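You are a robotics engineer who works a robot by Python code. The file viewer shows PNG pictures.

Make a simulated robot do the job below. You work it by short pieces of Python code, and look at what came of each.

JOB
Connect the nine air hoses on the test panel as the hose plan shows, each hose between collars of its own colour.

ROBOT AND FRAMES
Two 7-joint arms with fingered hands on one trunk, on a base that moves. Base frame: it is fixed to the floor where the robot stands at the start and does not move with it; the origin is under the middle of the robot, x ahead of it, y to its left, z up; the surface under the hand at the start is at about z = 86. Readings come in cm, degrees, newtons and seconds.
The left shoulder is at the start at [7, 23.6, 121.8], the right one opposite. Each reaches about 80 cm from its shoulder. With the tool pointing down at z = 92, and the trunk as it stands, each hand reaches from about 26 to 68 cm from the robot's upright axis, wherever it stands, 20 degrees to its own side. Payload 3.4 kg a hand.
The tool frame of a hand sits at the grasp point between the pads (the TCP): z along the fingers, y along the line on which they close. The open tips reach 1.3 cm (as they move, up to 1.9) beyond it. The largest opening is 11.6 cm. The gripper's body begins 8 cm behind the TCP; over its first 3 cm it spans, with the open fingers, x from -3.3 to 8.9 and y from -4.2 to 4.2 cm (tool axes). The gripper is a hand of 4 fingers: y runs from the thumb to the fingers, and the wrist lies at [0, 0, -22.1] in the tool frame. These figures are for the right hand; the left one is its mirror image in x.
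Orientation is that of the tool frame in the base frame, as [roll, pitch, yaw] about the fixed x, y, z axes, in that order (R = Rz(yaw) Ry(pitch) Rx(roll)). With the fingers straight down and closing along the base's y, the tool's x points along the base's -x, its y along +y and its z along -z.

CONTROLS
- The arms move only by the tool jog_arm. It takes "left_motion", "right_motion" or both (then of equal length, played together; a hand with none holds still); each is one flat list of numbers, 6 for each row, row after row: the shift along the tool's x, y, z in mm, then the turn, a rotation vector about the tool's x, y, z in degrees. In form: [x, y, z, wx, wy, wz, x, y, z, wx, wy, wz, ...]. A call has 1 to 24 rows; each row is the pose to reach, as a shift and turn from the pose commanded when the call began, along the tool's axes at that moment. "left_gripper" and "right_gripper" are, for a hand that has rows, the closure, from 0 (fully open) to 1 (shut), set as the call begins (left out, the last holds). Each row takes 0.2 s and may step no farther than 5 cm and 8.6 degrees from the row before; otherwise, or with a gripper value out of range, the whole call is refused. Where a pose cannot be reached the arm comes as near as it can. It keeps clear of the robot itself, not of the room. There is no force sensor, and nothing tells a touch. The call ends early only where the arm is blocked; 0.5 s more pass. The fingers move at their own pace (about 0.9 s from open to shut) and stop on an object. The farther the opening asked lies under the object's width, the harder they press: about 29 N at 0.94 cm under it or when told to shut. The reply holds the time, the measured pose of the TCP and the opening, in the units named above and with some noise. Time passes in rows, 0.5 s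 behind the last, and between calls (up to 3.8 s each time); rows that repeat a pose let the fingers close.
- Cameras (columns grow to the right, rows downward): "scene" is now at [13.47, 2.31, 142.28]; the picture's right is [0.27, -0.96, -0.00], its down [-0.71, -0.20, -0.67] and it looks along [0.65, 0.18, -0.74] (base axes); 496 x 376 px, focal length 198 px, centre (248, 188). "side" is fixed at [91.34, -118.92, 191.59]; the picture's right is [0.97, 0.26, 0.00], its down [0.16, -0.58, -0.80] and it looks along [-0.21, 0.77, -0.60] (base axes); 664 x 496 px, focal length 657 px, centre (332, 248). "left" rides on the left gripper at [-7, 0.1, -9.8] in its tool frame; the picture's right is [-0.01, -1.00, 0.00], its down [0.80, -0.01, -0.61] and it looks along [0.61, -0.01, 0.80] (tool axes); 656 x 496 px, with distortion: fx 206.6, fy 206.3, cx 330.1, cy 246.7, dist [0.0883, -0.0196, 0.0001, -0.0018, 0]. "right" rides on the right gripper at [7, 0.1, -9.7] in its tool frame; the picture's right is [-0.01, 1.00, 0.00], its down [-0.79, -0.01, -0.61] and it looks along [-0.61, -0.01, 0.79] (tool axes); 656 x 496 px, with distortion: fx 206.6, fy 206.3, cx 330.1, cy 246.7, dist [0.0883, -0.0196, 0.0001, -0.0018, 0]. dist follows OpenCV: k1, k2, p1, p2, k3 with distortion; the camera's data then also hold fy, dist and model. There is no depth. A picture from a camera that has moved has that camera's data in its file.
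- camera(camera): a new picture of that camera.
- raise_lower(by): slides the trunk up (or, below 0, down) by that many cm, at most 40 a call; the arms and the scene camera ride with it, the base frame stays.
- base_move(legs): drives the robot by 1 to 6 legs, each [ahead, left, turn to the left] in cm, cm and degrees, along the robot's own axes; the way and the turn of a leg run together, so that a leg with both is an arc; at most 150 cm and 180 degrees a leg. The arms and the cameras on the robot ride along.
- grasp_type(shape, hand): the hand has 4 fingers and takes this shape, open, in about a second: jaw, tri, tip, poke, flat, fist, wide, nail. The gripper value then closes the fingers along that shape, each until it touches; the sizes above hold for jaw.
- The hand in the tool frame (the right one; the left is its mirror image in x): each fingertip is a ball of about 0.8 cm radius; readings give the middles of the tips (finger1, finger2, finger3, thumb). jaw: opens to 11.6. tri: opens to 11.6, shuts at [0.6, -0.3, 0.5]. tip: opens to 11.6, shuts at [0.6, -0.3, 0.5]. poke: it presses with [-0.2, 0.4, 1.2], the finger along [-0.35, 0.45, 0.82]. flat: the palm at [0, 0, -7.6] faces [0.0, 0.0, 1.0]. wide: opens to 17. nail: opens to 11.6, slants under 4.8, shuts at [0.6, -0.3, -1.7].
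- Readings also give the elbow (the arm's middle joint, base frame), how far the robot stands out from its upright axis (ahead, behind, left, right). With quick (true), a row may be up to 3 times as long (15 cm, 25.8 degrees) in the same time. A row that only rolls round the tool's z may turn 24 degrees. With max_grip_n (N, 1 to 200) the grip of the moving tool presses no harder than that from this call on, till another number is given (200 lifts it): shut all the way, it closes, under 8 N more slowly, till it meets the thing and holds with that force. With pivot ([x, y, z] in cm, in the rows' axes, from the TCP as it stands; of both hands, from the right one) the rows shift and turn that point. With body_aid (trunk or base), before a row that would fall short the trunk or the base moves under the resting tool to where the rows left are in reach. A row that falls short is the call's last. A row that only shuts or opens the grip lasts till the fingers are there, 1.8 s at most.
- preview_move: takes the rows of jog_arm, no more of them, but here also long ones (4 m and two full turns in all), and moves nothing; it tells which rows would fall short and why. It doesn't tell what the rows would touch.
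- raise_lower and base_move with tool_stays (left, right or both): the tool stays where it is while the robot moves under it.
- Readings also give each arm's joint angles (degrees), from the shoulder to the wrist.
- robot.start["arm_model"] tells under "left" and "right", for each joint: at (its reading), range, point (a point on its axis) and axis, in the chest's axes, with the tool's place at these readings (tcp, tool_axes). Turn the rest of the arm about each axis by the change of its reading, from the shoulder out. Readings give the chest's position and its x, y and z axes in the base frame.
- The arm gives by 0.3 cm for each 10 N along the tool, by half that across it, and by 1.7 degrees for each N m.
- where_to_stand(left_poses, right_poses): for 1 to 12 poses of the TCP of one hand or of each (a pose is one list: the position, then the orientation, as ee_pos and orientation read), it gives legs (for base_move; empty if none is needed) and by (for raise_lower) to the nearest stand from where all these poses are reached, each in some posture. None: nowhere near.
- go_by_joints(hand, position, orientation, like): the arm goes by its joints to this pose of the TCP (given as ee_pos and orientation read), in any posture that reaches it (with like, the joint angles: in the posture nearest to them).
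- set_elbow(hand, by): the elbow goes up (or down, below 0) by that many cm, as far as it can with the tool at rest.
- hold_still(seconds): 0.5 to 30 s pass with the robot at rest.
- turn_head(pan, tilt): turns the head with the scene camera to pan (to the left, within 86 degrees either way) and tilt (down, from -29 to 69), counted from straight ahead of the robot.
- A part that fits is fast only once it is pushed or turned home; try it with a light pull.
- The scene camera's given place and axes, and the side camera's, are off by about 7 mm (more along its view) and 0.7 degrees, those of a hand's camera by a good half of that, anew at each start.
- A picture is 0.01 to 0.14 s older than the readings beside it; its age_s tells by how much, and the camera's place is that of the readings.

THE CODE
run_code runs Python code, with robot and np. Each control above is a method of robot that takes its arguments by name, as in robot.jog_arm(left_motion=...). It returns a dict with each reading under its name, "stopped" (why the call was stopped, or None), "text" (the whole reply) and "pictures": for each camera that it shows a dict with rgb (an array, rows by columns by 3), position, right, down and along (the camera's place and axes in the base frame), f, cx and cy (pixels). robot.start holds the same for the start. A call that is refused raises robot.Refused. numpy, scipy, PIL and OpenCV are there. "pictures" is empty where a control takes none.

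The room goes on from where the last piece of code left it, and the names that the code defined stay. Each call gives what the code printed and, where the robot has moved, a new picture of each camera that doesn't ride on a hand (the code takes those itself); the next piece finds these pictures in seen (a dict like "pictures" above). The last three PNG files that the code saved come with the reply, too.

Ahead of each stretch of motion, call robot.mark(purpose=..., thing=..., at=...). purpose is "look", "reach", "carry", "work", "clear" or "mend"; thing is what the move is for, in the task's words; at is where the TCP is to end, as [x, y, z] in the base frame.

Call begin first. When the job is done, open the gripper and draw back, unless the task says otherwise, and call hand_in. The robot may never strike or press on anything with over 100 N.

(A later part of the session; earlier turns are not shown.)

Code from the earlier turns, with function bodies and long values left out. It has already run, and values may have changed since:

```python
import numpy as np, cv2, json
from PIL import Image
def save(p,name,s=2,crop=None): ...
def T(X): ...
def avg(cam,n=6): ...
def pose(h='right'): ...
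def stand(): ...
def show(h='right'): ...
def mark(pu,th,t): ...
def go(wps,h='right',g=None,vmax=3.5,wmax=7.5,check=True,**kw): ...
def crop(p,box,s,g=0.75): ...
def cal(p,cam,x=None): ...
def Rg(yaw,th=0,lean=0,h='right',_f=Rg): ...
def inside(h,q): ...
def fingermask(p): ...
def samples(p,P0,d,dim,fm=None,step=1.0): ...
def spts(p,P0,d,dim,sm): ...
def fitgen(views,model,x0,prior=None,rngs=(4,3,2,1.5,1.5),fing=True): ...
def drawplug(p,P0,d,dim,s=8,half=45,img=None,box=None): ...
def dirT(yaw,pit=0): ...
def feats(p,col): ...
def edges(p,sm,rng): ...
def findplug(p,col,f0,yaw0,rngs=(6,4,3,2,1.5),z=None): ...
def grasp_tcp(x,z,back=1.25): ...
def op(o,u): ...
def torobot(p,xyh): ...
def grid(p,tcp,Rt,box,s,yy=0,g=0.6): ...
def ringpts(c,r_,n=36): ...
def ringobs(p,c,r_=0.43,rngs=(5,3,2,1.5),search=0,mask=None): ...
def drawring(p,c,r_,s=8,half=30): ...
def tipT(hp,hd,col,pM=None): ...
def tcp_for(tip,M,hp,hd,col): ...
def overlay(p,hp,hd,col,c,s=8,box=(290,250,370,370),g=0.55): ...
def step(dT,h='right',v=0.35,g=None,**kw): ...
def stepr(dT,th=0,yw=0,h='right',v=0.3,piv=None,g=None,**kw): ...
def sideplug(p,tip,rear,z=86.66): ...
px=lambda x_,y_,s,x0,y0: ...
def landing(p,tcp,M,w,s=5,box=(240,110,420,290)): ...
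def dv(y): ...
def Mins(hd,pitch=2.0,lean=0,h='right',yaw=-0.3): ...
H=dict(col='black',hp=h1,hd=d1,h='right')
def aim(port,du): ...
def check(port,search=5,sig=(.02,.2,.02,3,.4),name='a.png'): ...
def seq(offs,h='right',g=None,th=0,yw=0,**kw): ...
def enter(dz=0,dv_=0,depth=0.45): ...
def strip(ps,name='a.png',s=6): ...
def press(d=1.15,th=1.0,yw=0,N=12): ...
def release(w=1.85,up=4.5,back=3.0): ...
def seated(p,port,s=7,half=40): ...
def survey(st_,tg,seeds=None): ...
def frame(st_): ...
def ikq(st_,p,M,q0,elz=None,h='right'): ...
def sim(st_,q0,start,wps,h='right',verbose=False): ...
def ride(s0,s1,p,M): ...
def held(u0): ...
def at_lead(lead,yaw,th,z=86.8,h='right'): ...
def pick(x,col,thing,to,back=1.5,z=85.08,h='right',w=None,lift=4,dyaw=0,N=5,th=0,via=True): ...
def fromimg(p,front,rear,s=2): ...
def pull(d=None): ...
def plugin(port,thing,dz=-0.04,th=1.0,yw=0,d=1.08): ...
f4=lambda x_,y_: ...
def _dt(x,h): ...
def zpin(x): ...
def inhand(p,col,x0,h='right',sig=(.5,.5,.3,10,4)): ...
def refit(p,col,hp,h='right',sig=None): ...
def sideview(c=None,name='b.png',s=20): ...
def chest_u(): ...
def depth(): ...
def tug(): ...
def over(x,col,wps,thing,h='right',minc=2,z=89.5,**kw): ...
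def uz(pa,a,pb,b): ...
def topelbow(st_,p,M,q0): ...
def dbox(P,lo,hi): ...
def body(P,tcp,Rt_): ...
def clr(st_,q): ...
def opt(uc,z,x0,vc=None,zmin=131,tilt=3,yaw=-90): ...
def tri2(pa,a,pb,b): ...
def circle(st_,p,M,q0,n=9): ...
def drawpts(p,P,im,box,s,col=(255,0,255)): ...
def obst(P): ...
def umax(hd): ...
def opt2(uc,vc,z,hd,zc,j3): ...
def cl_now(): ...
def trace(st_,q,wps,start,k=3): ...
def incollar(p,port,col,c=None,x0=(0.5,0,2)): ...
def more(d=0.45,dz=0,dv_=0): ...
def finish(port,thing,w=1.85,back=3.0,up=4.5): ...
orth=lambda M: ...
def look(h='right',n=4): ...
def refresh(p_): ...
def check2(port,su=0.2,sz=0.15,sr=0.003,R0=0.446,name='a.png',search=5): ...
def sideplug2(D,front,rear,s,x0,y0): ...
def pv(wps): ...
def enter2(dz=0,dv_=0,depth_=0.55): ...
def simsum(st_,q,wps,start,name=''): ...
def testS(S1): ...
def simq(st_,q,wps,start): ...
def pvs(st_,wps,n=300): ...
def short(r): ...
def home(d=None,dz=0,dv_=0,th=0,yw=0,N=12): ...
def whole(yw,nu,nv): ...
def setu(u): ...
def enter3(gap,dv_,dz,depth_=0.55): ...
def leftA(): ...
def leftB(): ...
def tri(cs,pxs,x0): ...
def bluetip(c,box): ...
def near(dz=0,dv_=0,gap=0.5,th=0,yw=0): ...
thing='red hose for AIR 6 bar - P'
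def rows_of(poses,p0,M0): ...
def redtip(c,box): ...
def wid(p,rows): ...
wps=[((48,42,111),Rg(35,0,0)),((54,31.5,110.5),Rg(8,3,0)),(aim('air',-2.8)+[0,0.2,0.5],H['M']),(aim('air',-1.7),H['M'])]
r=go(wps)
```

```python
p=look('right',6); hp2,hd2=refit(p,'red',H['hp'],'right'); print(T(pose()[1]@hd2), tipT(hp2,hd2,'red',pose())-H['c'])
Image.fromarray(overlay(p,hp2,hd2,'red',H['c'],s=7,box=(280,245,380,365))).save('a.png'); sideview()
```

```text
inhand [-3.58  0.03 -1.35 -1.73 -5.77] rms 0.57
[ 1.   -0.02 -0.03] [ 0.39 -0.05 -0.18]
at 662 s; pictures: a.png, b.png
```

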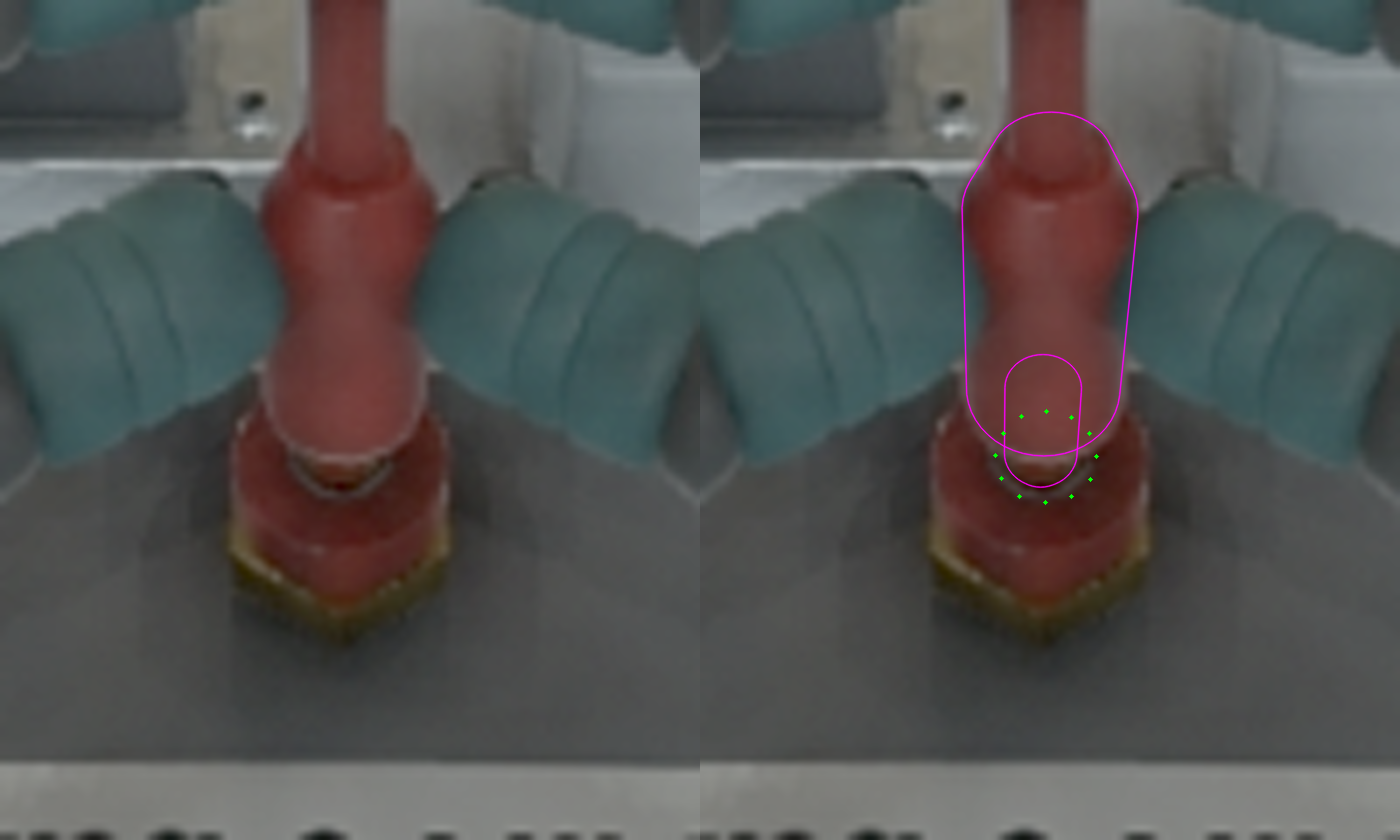

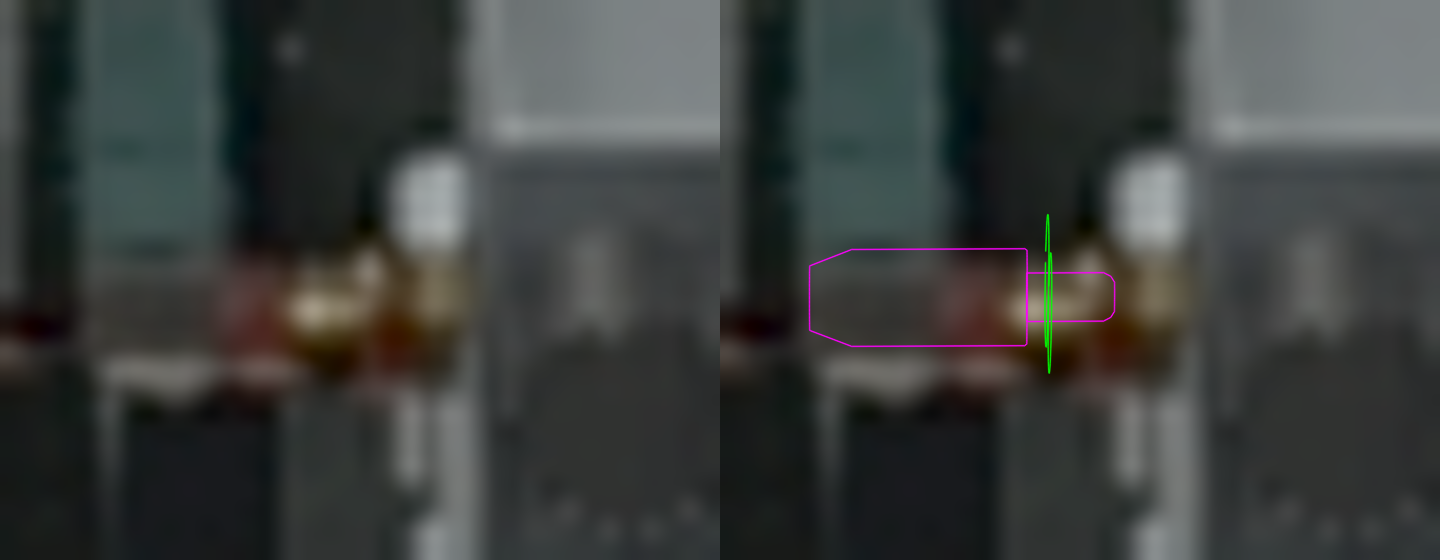

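```python
home(1.35,dz=-0.07,dv_=-0.02); show('right')
```

```text
lag [ 0.44 -0.14 -0.1 ] sum [ 0.51 -0.17 -0.08] rot [ 0.03 -0.1   0.1 ] tcp [ 61.24  27.8  108.15]
depth 1.44 trunk -0.37
t 663.8 right tcp(T) [ 61.35  27.7  108.16] w 0.22 q [  93.   74. -109.  114.   79.  -74.   -8.] el [ 52.  -1. 139.] stand [  7.5  24.9  40.7 139.1]
at 664 s; pictures: scene, side, a.png
```

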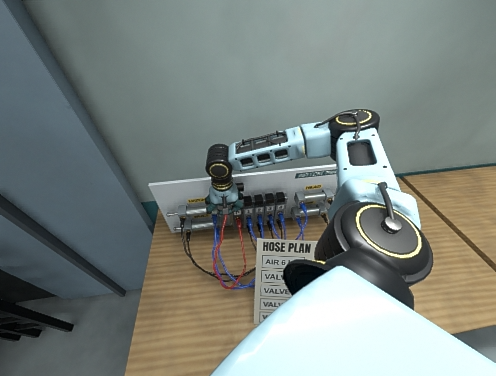

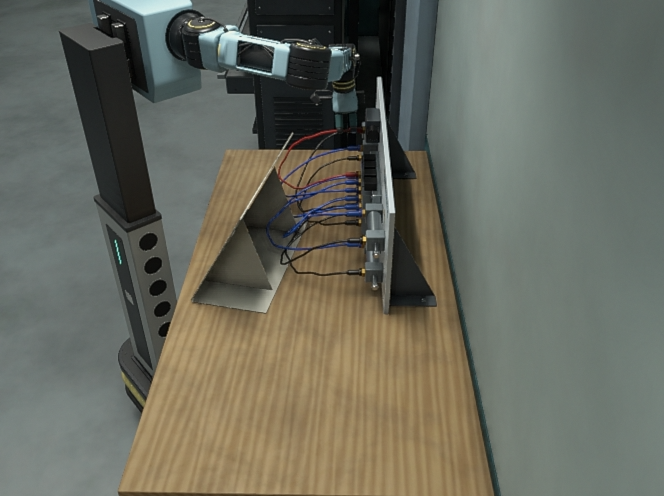

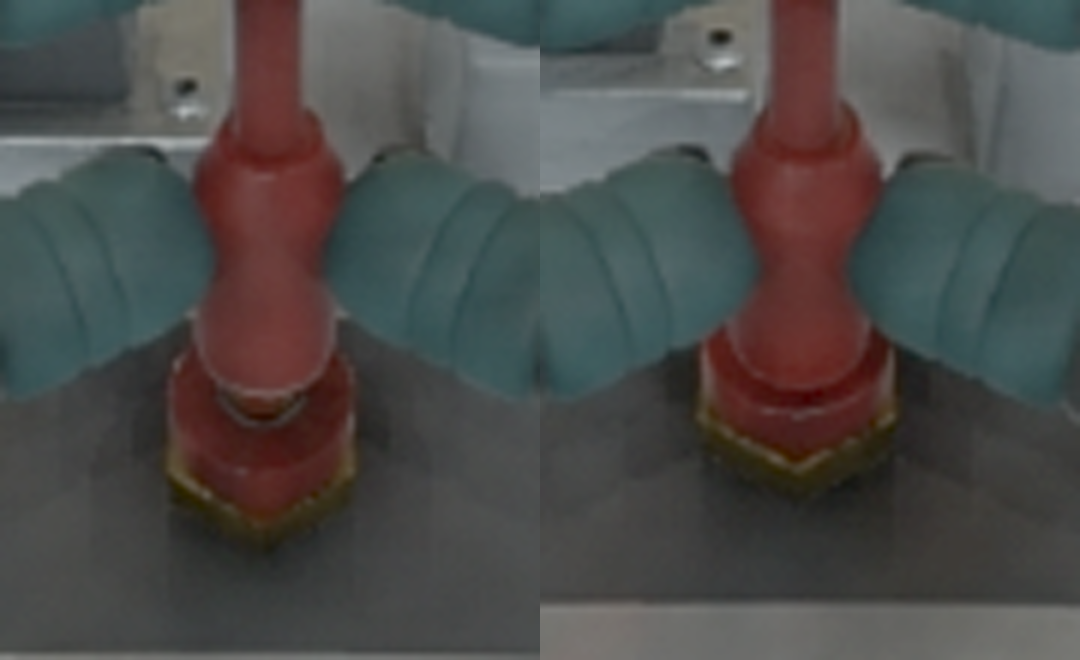

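```python
ok=finish('air',thing,w=1.8,back=2.5,up=4.5)
```

```text
lag [-1.06  0.11  0.17] sum [-0.56 -0.06  0.09] rot [-0.05  0.22  0.06] tcp [ 61.21  27.59 107.99]
gave 0.17 trunk 0.1
True
t 667.1 right tcp(T) [ 58.13  27.87 112.42] w 1.78 q [  96.   77. -105.  123.   82.  -81.   -3.] el [ 52.  -2. 139.] stand [  7.5  24.9  40.7 139.1]
at 667 s; pictures: scene, side, a.png, b.png
```

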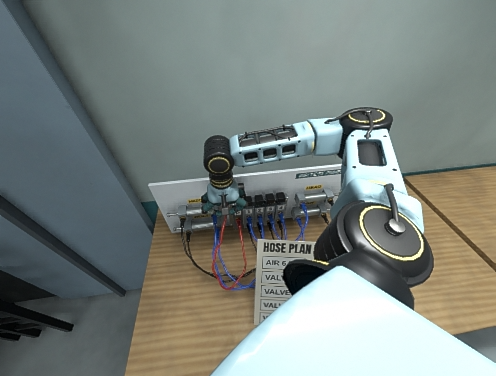

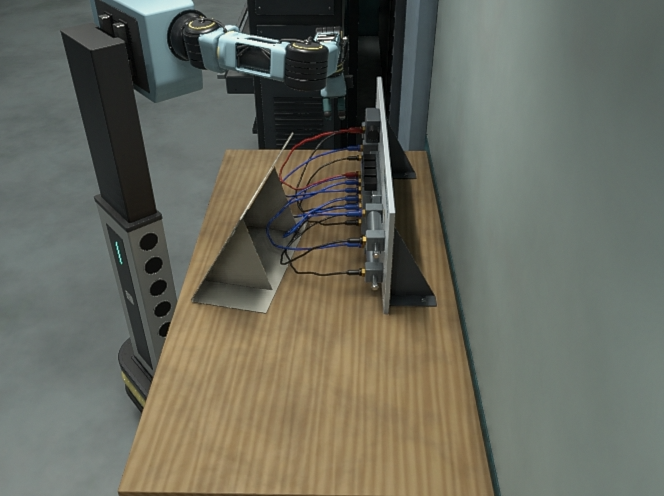

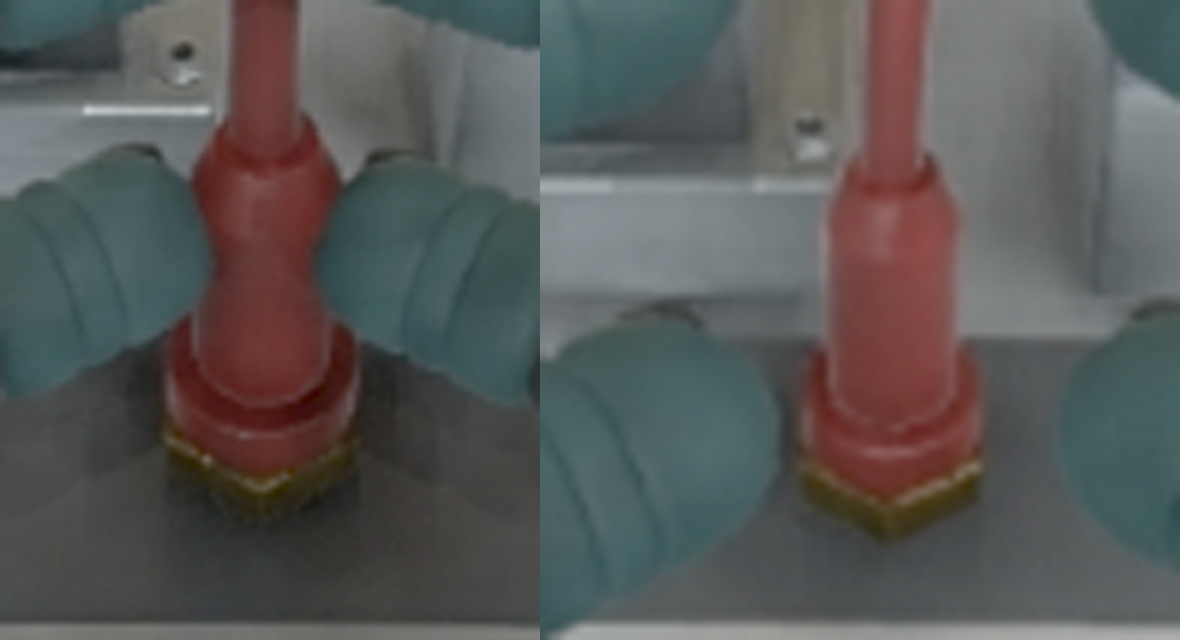

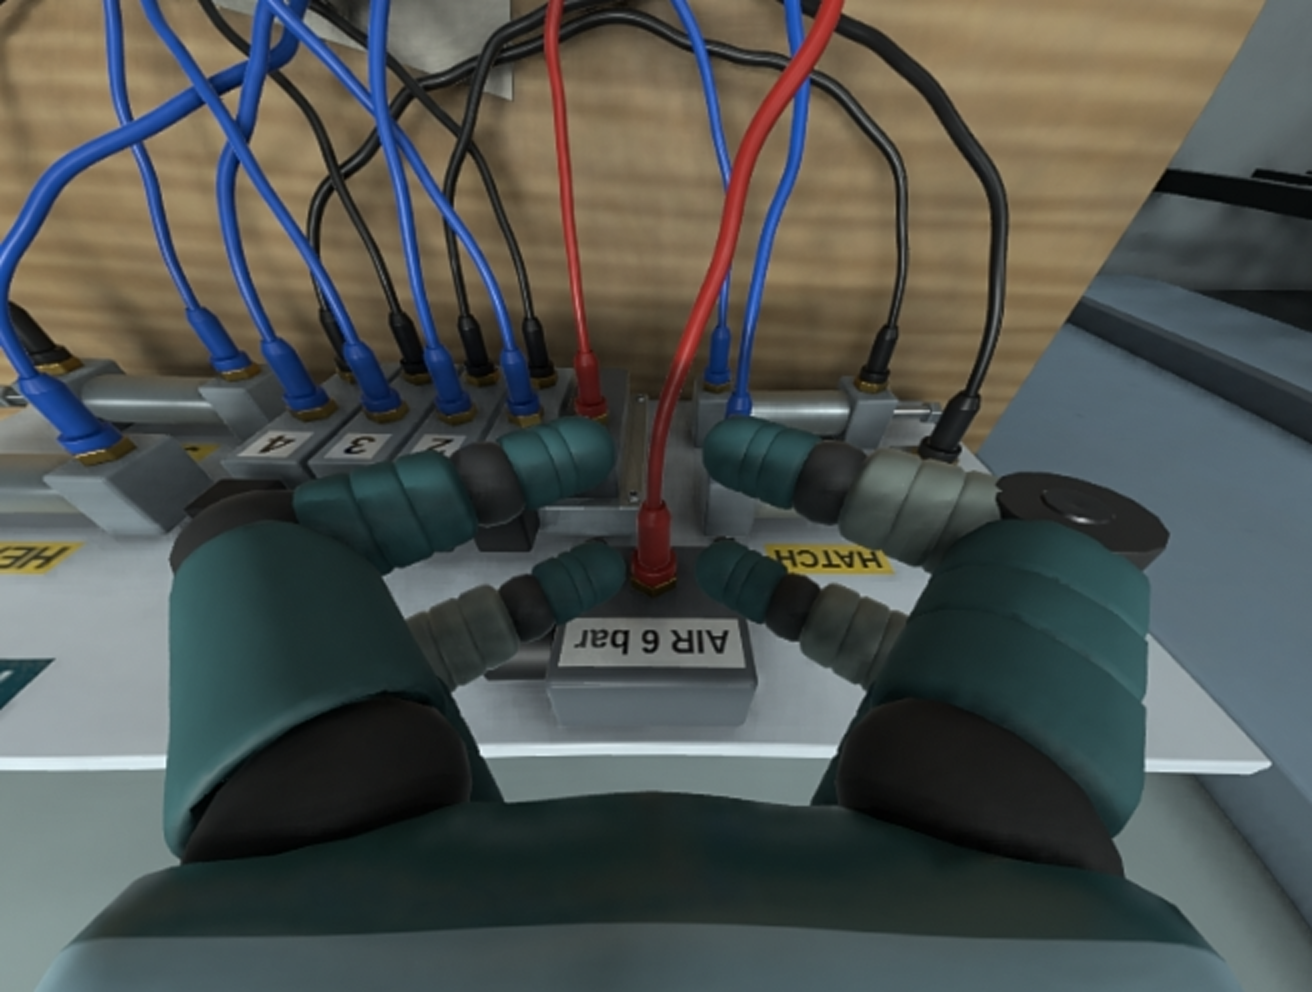

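```python
p=look('right',10)
Image.fromarray(crop(p,(0,130,200,260),7,0.7)).save('a.png')
Image.fromarray(crop(p,(180,130,320,240),9,0.7)).save('b.png')
Image.fromarray(crop(p,(330,140,500,250),8,0.7)).save('c.png')
q=np.array([96,77,-105,123,82,-81,-3.])
for nm,wps in {'A':[((56,28.5,117),Rg(3,2,0)),((50,33,122),Rg(20,0,0))],
               'B':[((56,28.5,117),Rg(3,2,0)),((45,40,122),Rg(35,0,0))],
               'C':[((56,28,117),Rg(0,2,0)),((52,24,122),Rg(0,0,0))],
               'D':[((56,28,117),Rg(0,2,0)),((50,20,126),Rg(-5,0,0))],
               'E':[((56,28.5,117),Rg(3,2,0)),((40,45,124),Rg(45,0,0))]}.items():
    simsum(stand(),q,wps,pose(),nm)
```

```text
A {'err': 0.0, 'panel': 9.5, 'gus': 22.8, 'wall': 27.9, 'sign': 11.8} lim [ 65.  71.  43.  17.  64.  23. 165.] j6 83.0 q [105.  64. -96. 126. 100. -92.  -7.] el [ 54.   3. 143.]
B {'err': 0.0, 'panel': 9.8, 'gus': 23.0, 'wall': 26.9, 'sign': 12.0} lim [ 66.  69.  43.  17.  63.  24. 162.] j6 84.0 q [103.  46. -95. 121. 101. -90. -10.] el [ 55.  11. 144.]
C {'err': 0.0, 'panel': 9.4, 'gus': 22.7, 'wall': 27.9, 'sign': 11.7} lim [ 63.  61.  43.   9.  66.  18. 170.] j6 83.0 q [107.  86. -96. 135.  98. -97.   0.] el [ 49.  -6. 140.]
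D {'err': 0.0, 'panel': 9.7, 'gus': 22.9, 'wall': 28.0, 'sign': 11.9} lim [ 58.  53.  43.   4.  58.  10. 168.] j6 83.0 q [ 112.   94.  -90.  140.  106. -105.    4.] el [ 46.  -9. 139.]
E {'err': 0.0, 'panel': 9.8, 'gus': 23.0, 'wall': 27.1, 'sign': 12.0} lim [ 65.  55.  43.  16.  60.  23. 160.] j6 84.0 q [104.  32. -92. 114. 104. -90. -12.] el [ 54.  18. 145.]
at 667 s; pictures: a.png, b.png, c.png
```

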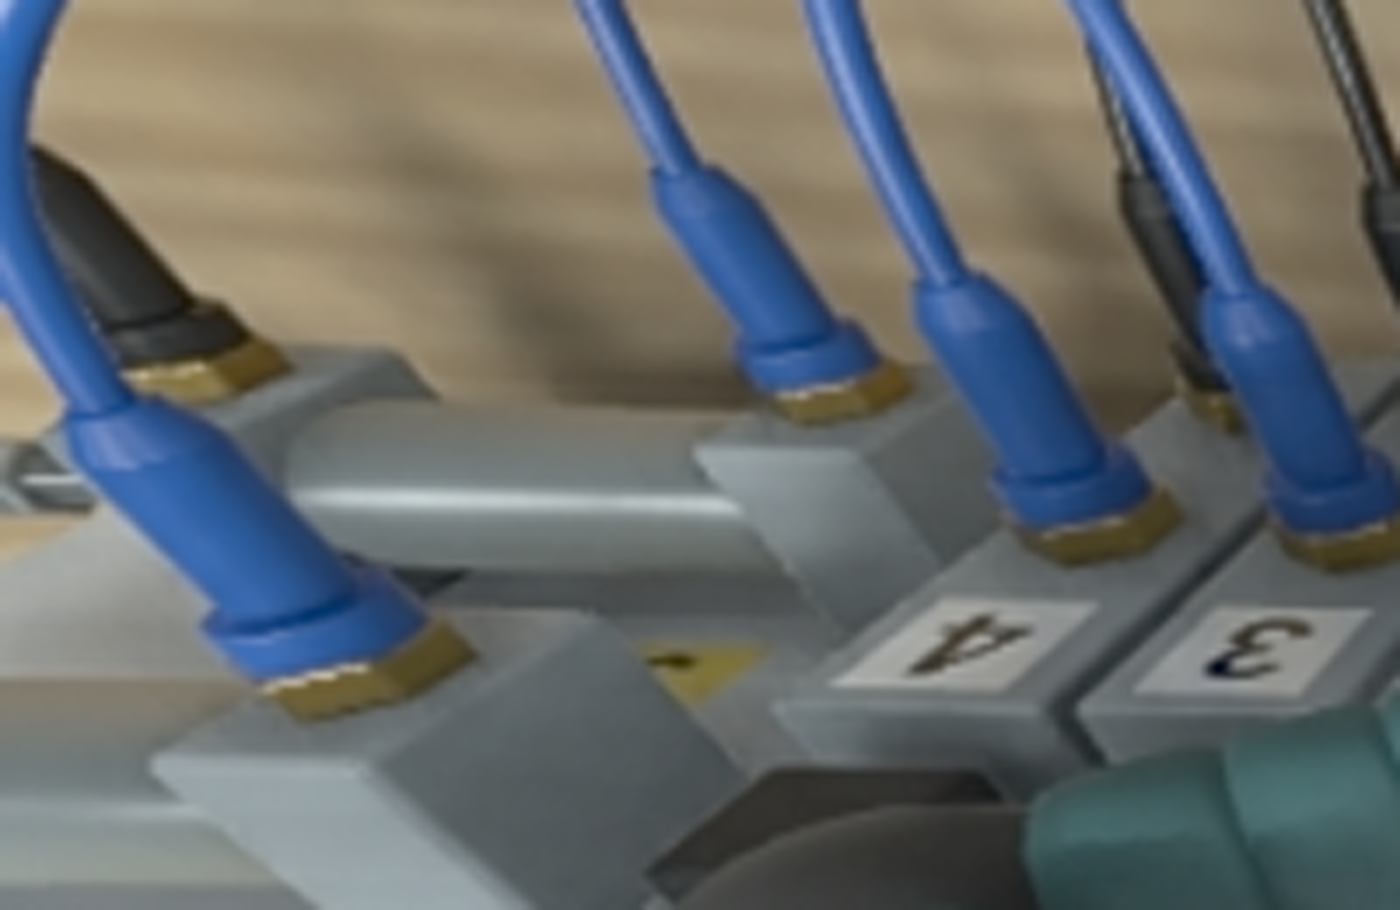

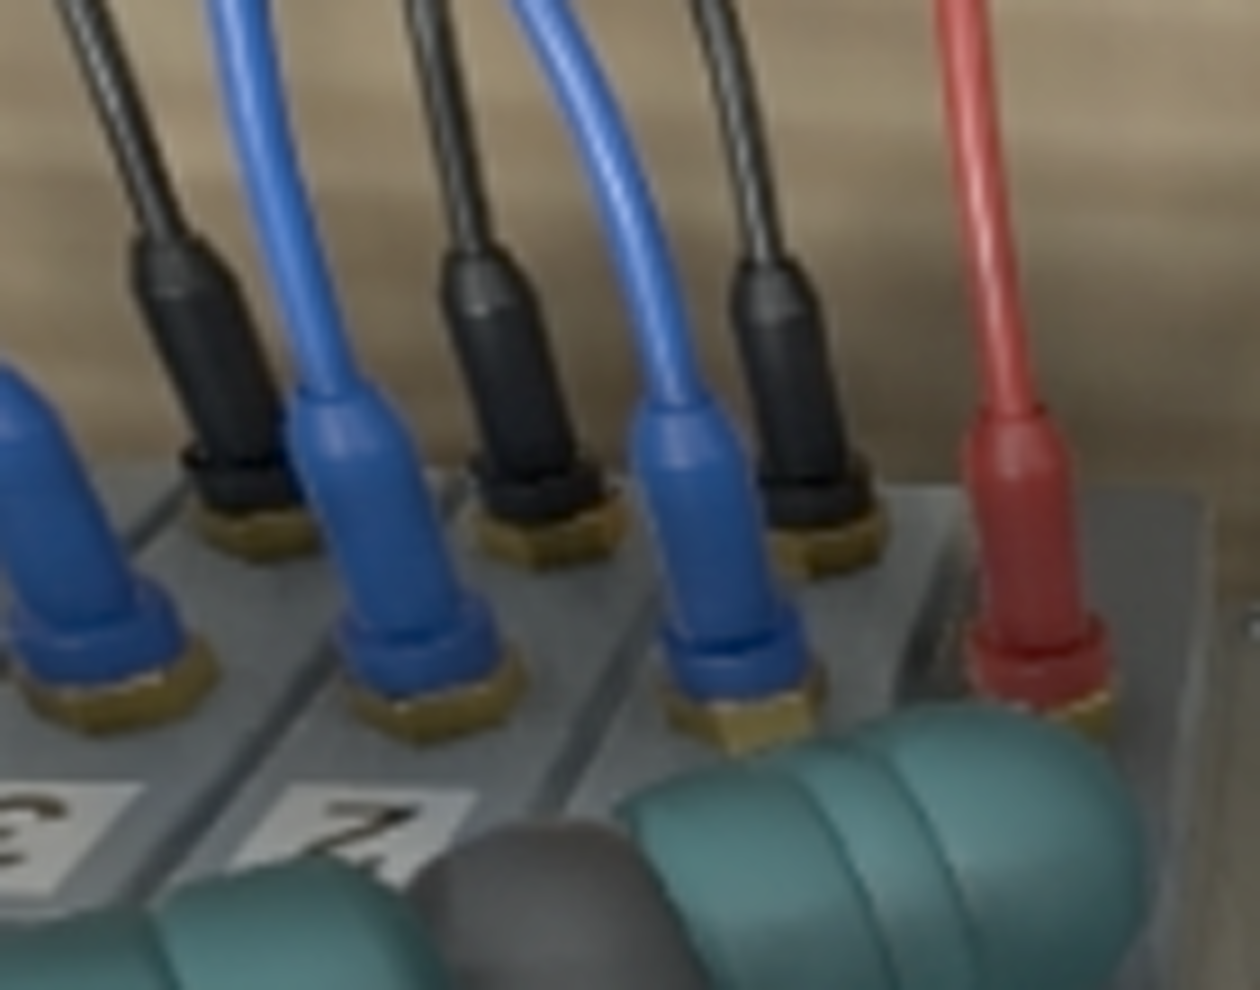

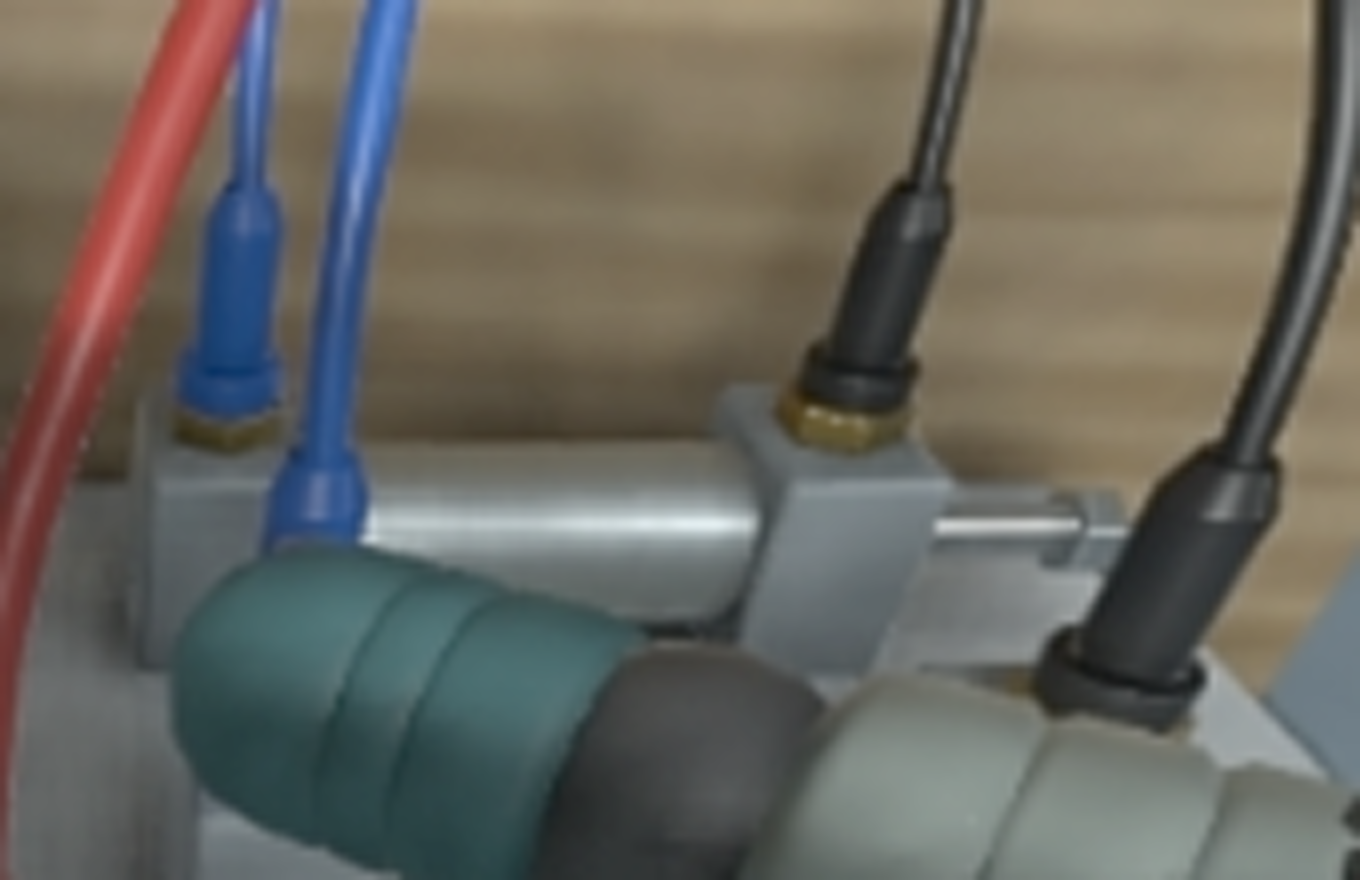

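```python
mark('clear',thing,[45,39,122])
r=go([((56,28.5,117),Rg(3,2,0)),((45,39,122),Rg(32,0,0))],g=0.0)
print(r['stopped'] if r else None); show('right')
p=look('right',10); save(p,'a.png')
Dv=cal(avg('side',12),'side')
Image.fromarray(crop(Dv,(260,110,400,290),6,0.7)).save('b.png')
S=avg('scene',8); Image.fromarray(crop(S,(140,150,380,330),6,0.8)).save('c.png')
```

```text
None
t 669.3 right tcp(T) [ 44.64  38.94 122.  ] w 11.62 q [107.  49. -97. 124. 102. -89.  -6.] el [ 55.  10. 145.] stand [  7.5  24.9  40.7 138.7]
at 669 s; pictures: scene, side, a.png, b.png, c.png
```

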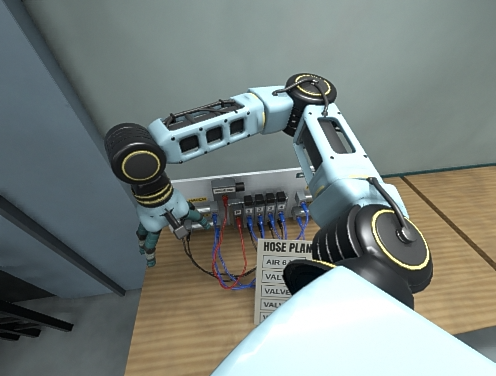

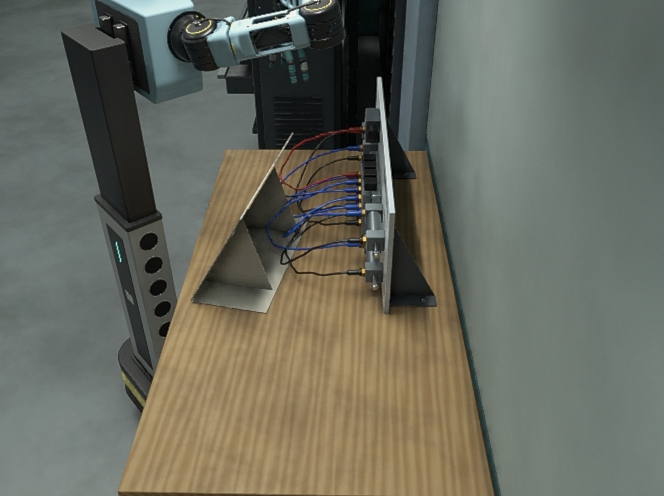

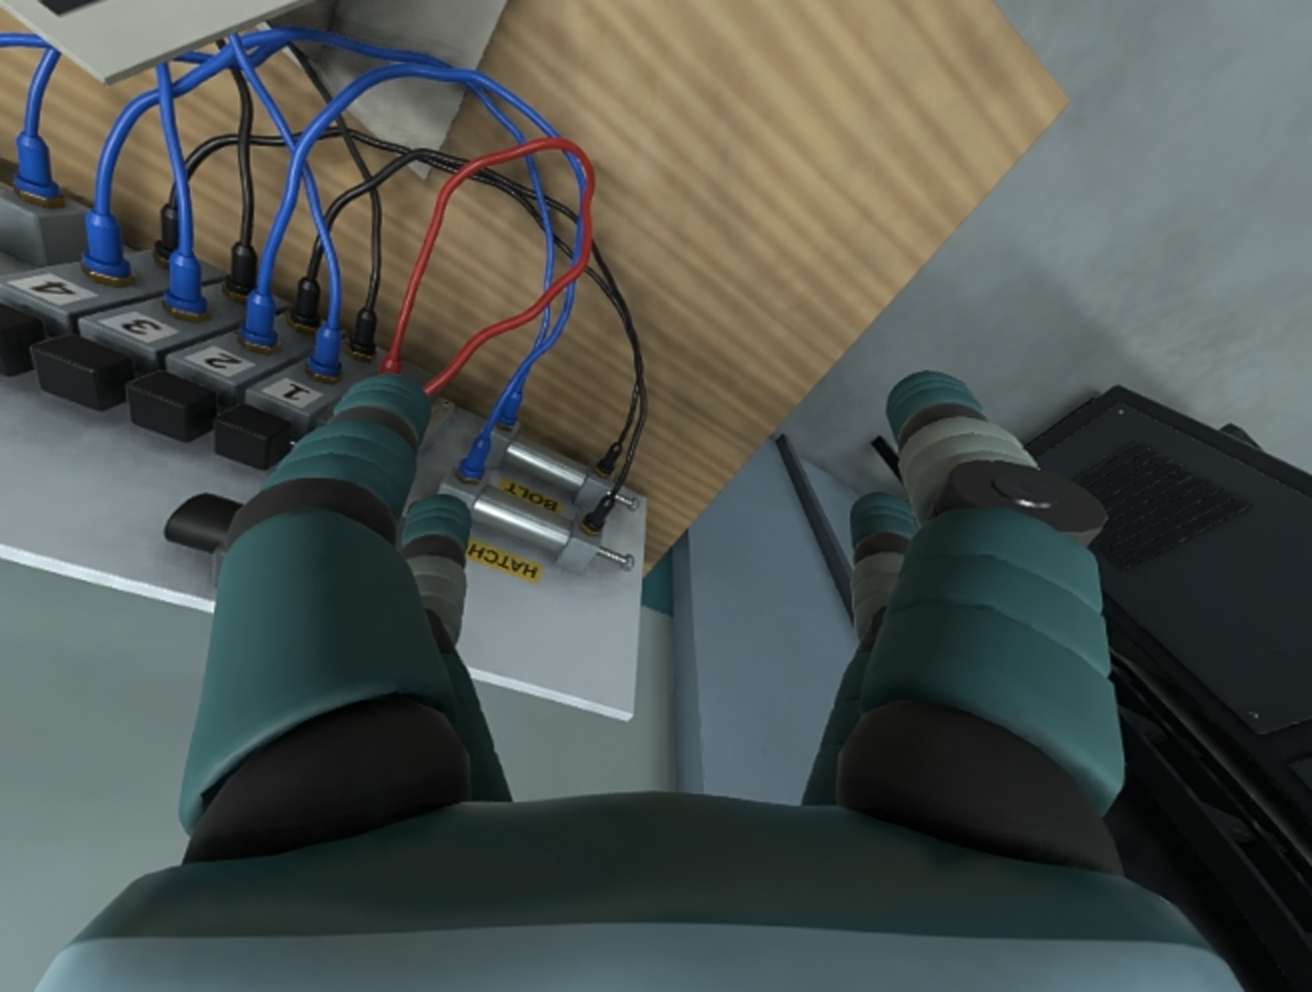

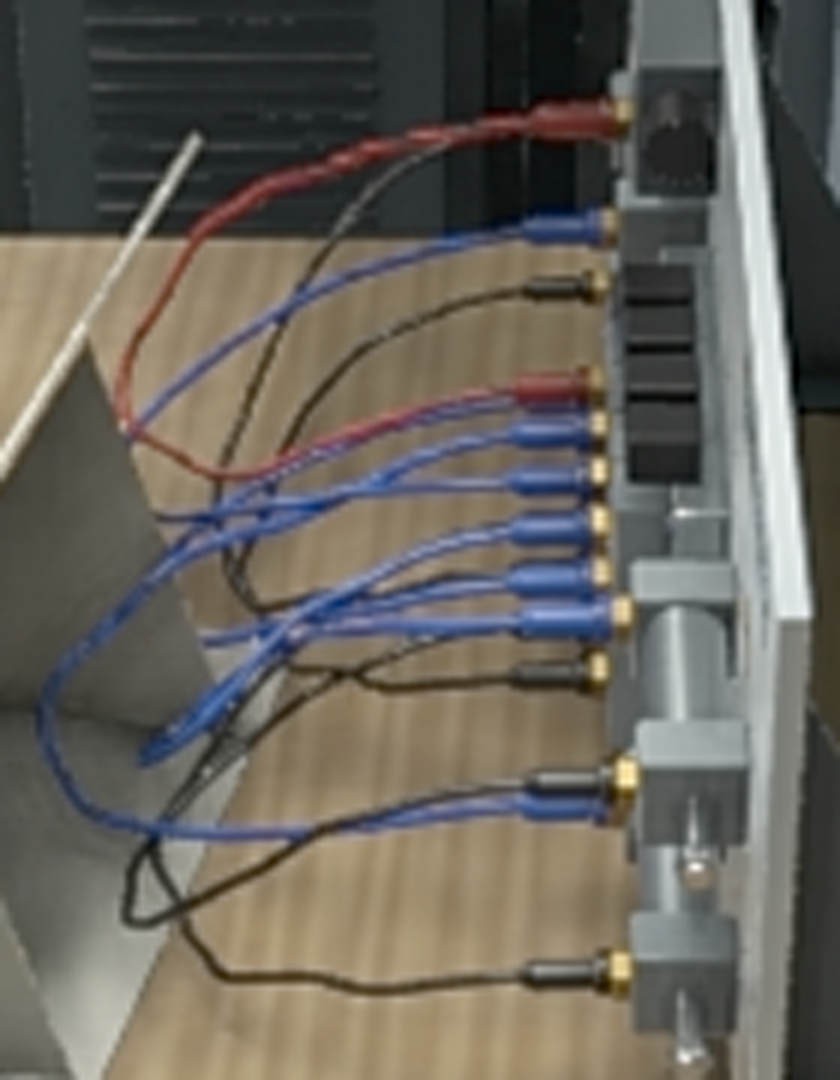

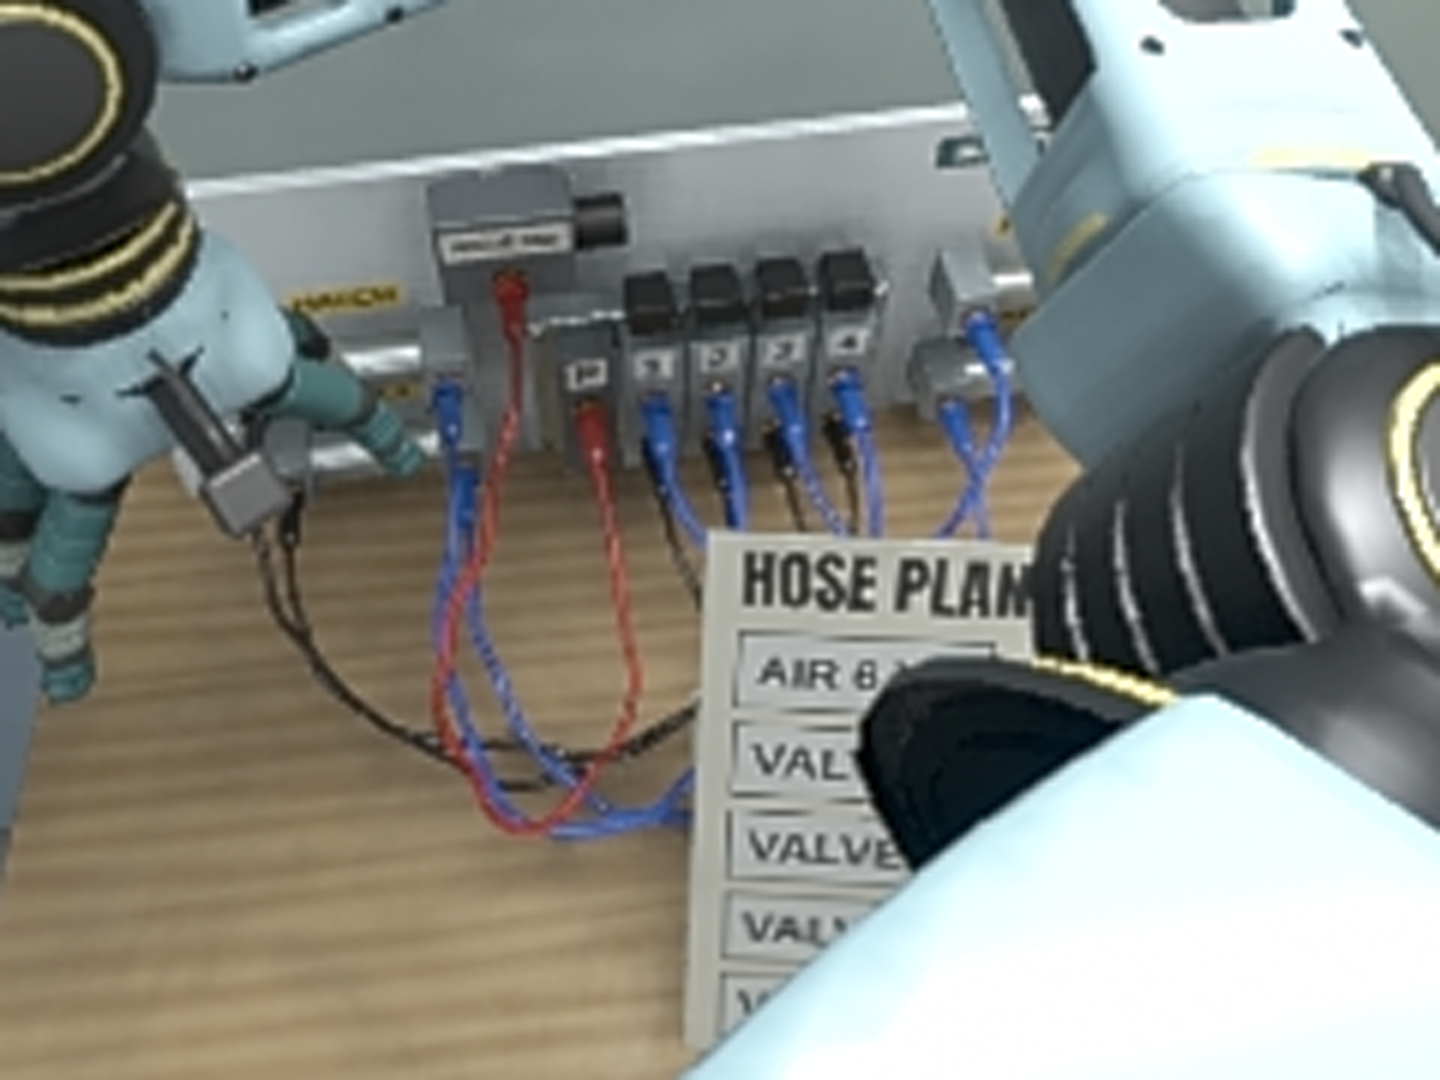

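```python
s0=robot.start['pictures']
Dv=avg('side',16)
a=cv2.resize(s0['side']['rgb'][60:330,170:460],None,fx=2.5,fy=2.5,interpolation=cv2.INTER_CUBIC)
b=cv2.resize(np.asarray(Dv['rgb']).astype(np.uint8)[60:330,170:460],None,fx=2.5,fy=2.5,interpolation=cv2.INTER_CUBIC)
Image.fromarray(np.hstack([a,b])).save('a.png')
Image.fromarray(crop(Dv,(335,200,385,280),14,0.7)).save('b.png')
Image.fromarray(cv2.resize(s0['scene']['rgb'],None,fx=2.5,fy=2.5,interpolation=cv2.INTER_CUBIC)).save('c.png')
```

```text
at 669 s; pictures: a.png, b.png, c.png
```

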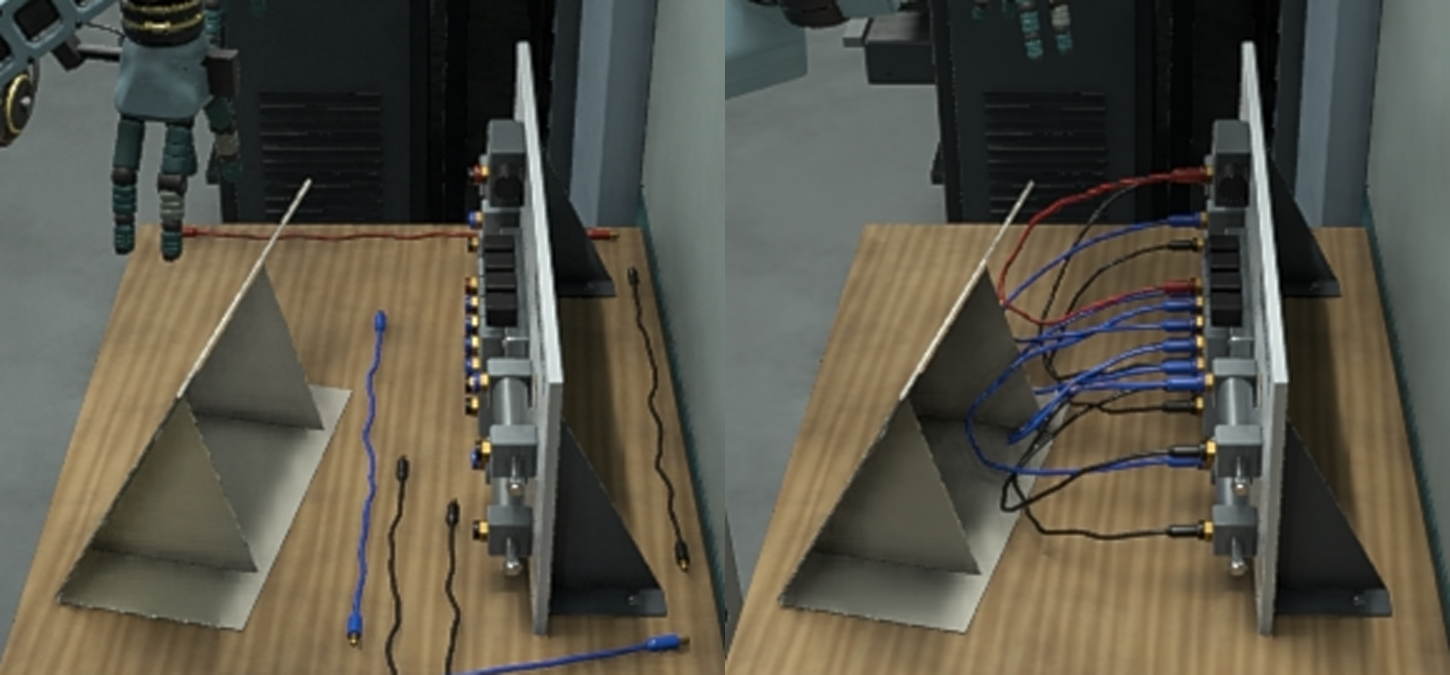

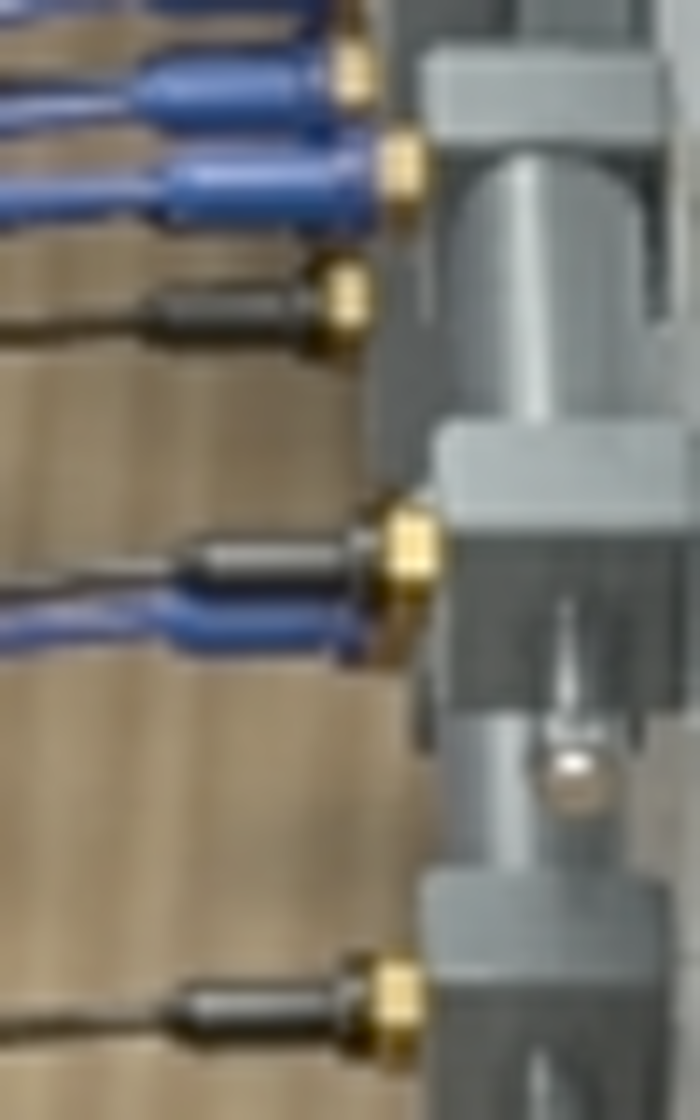

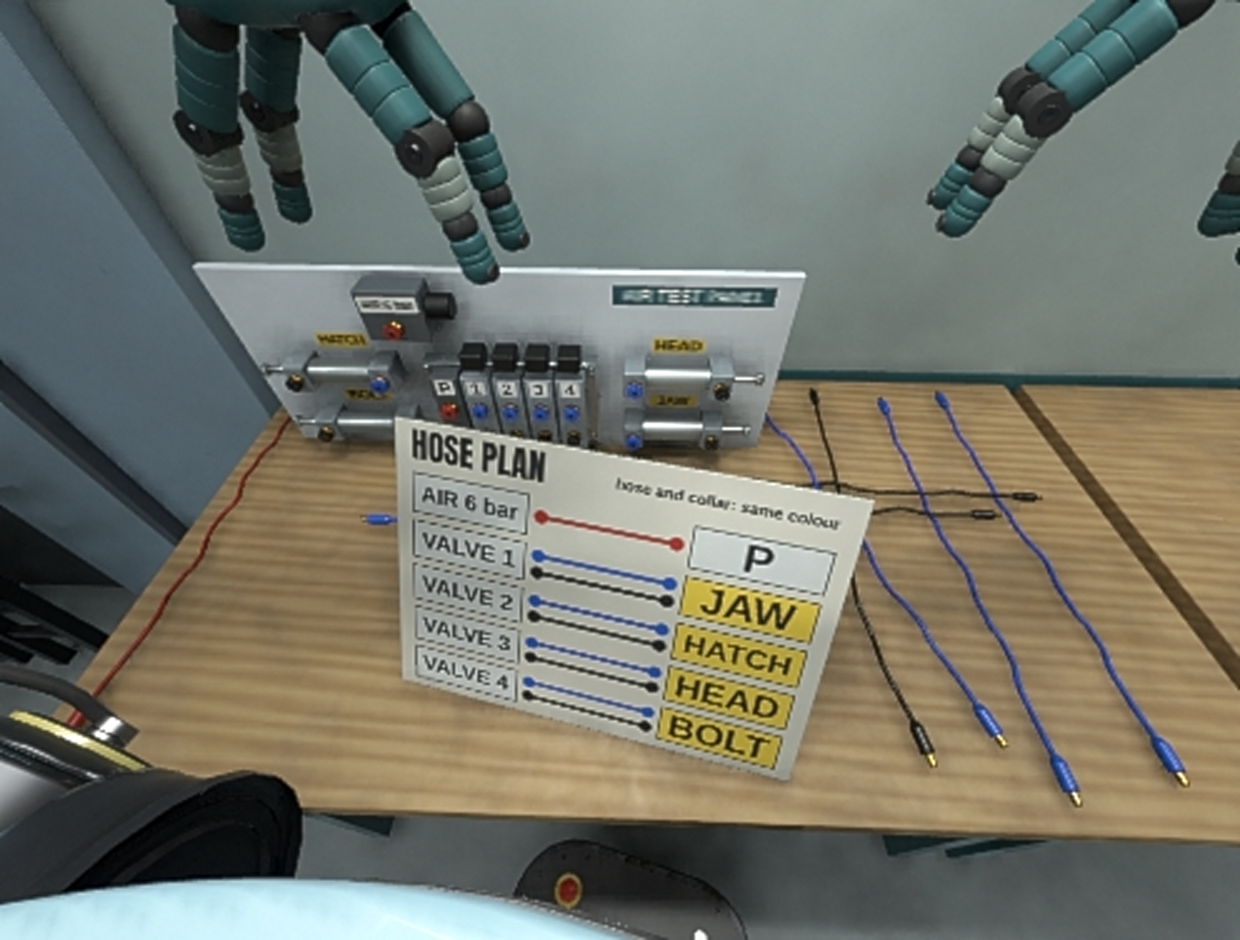

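Request:
hand_in()

```text
Handed in.
```

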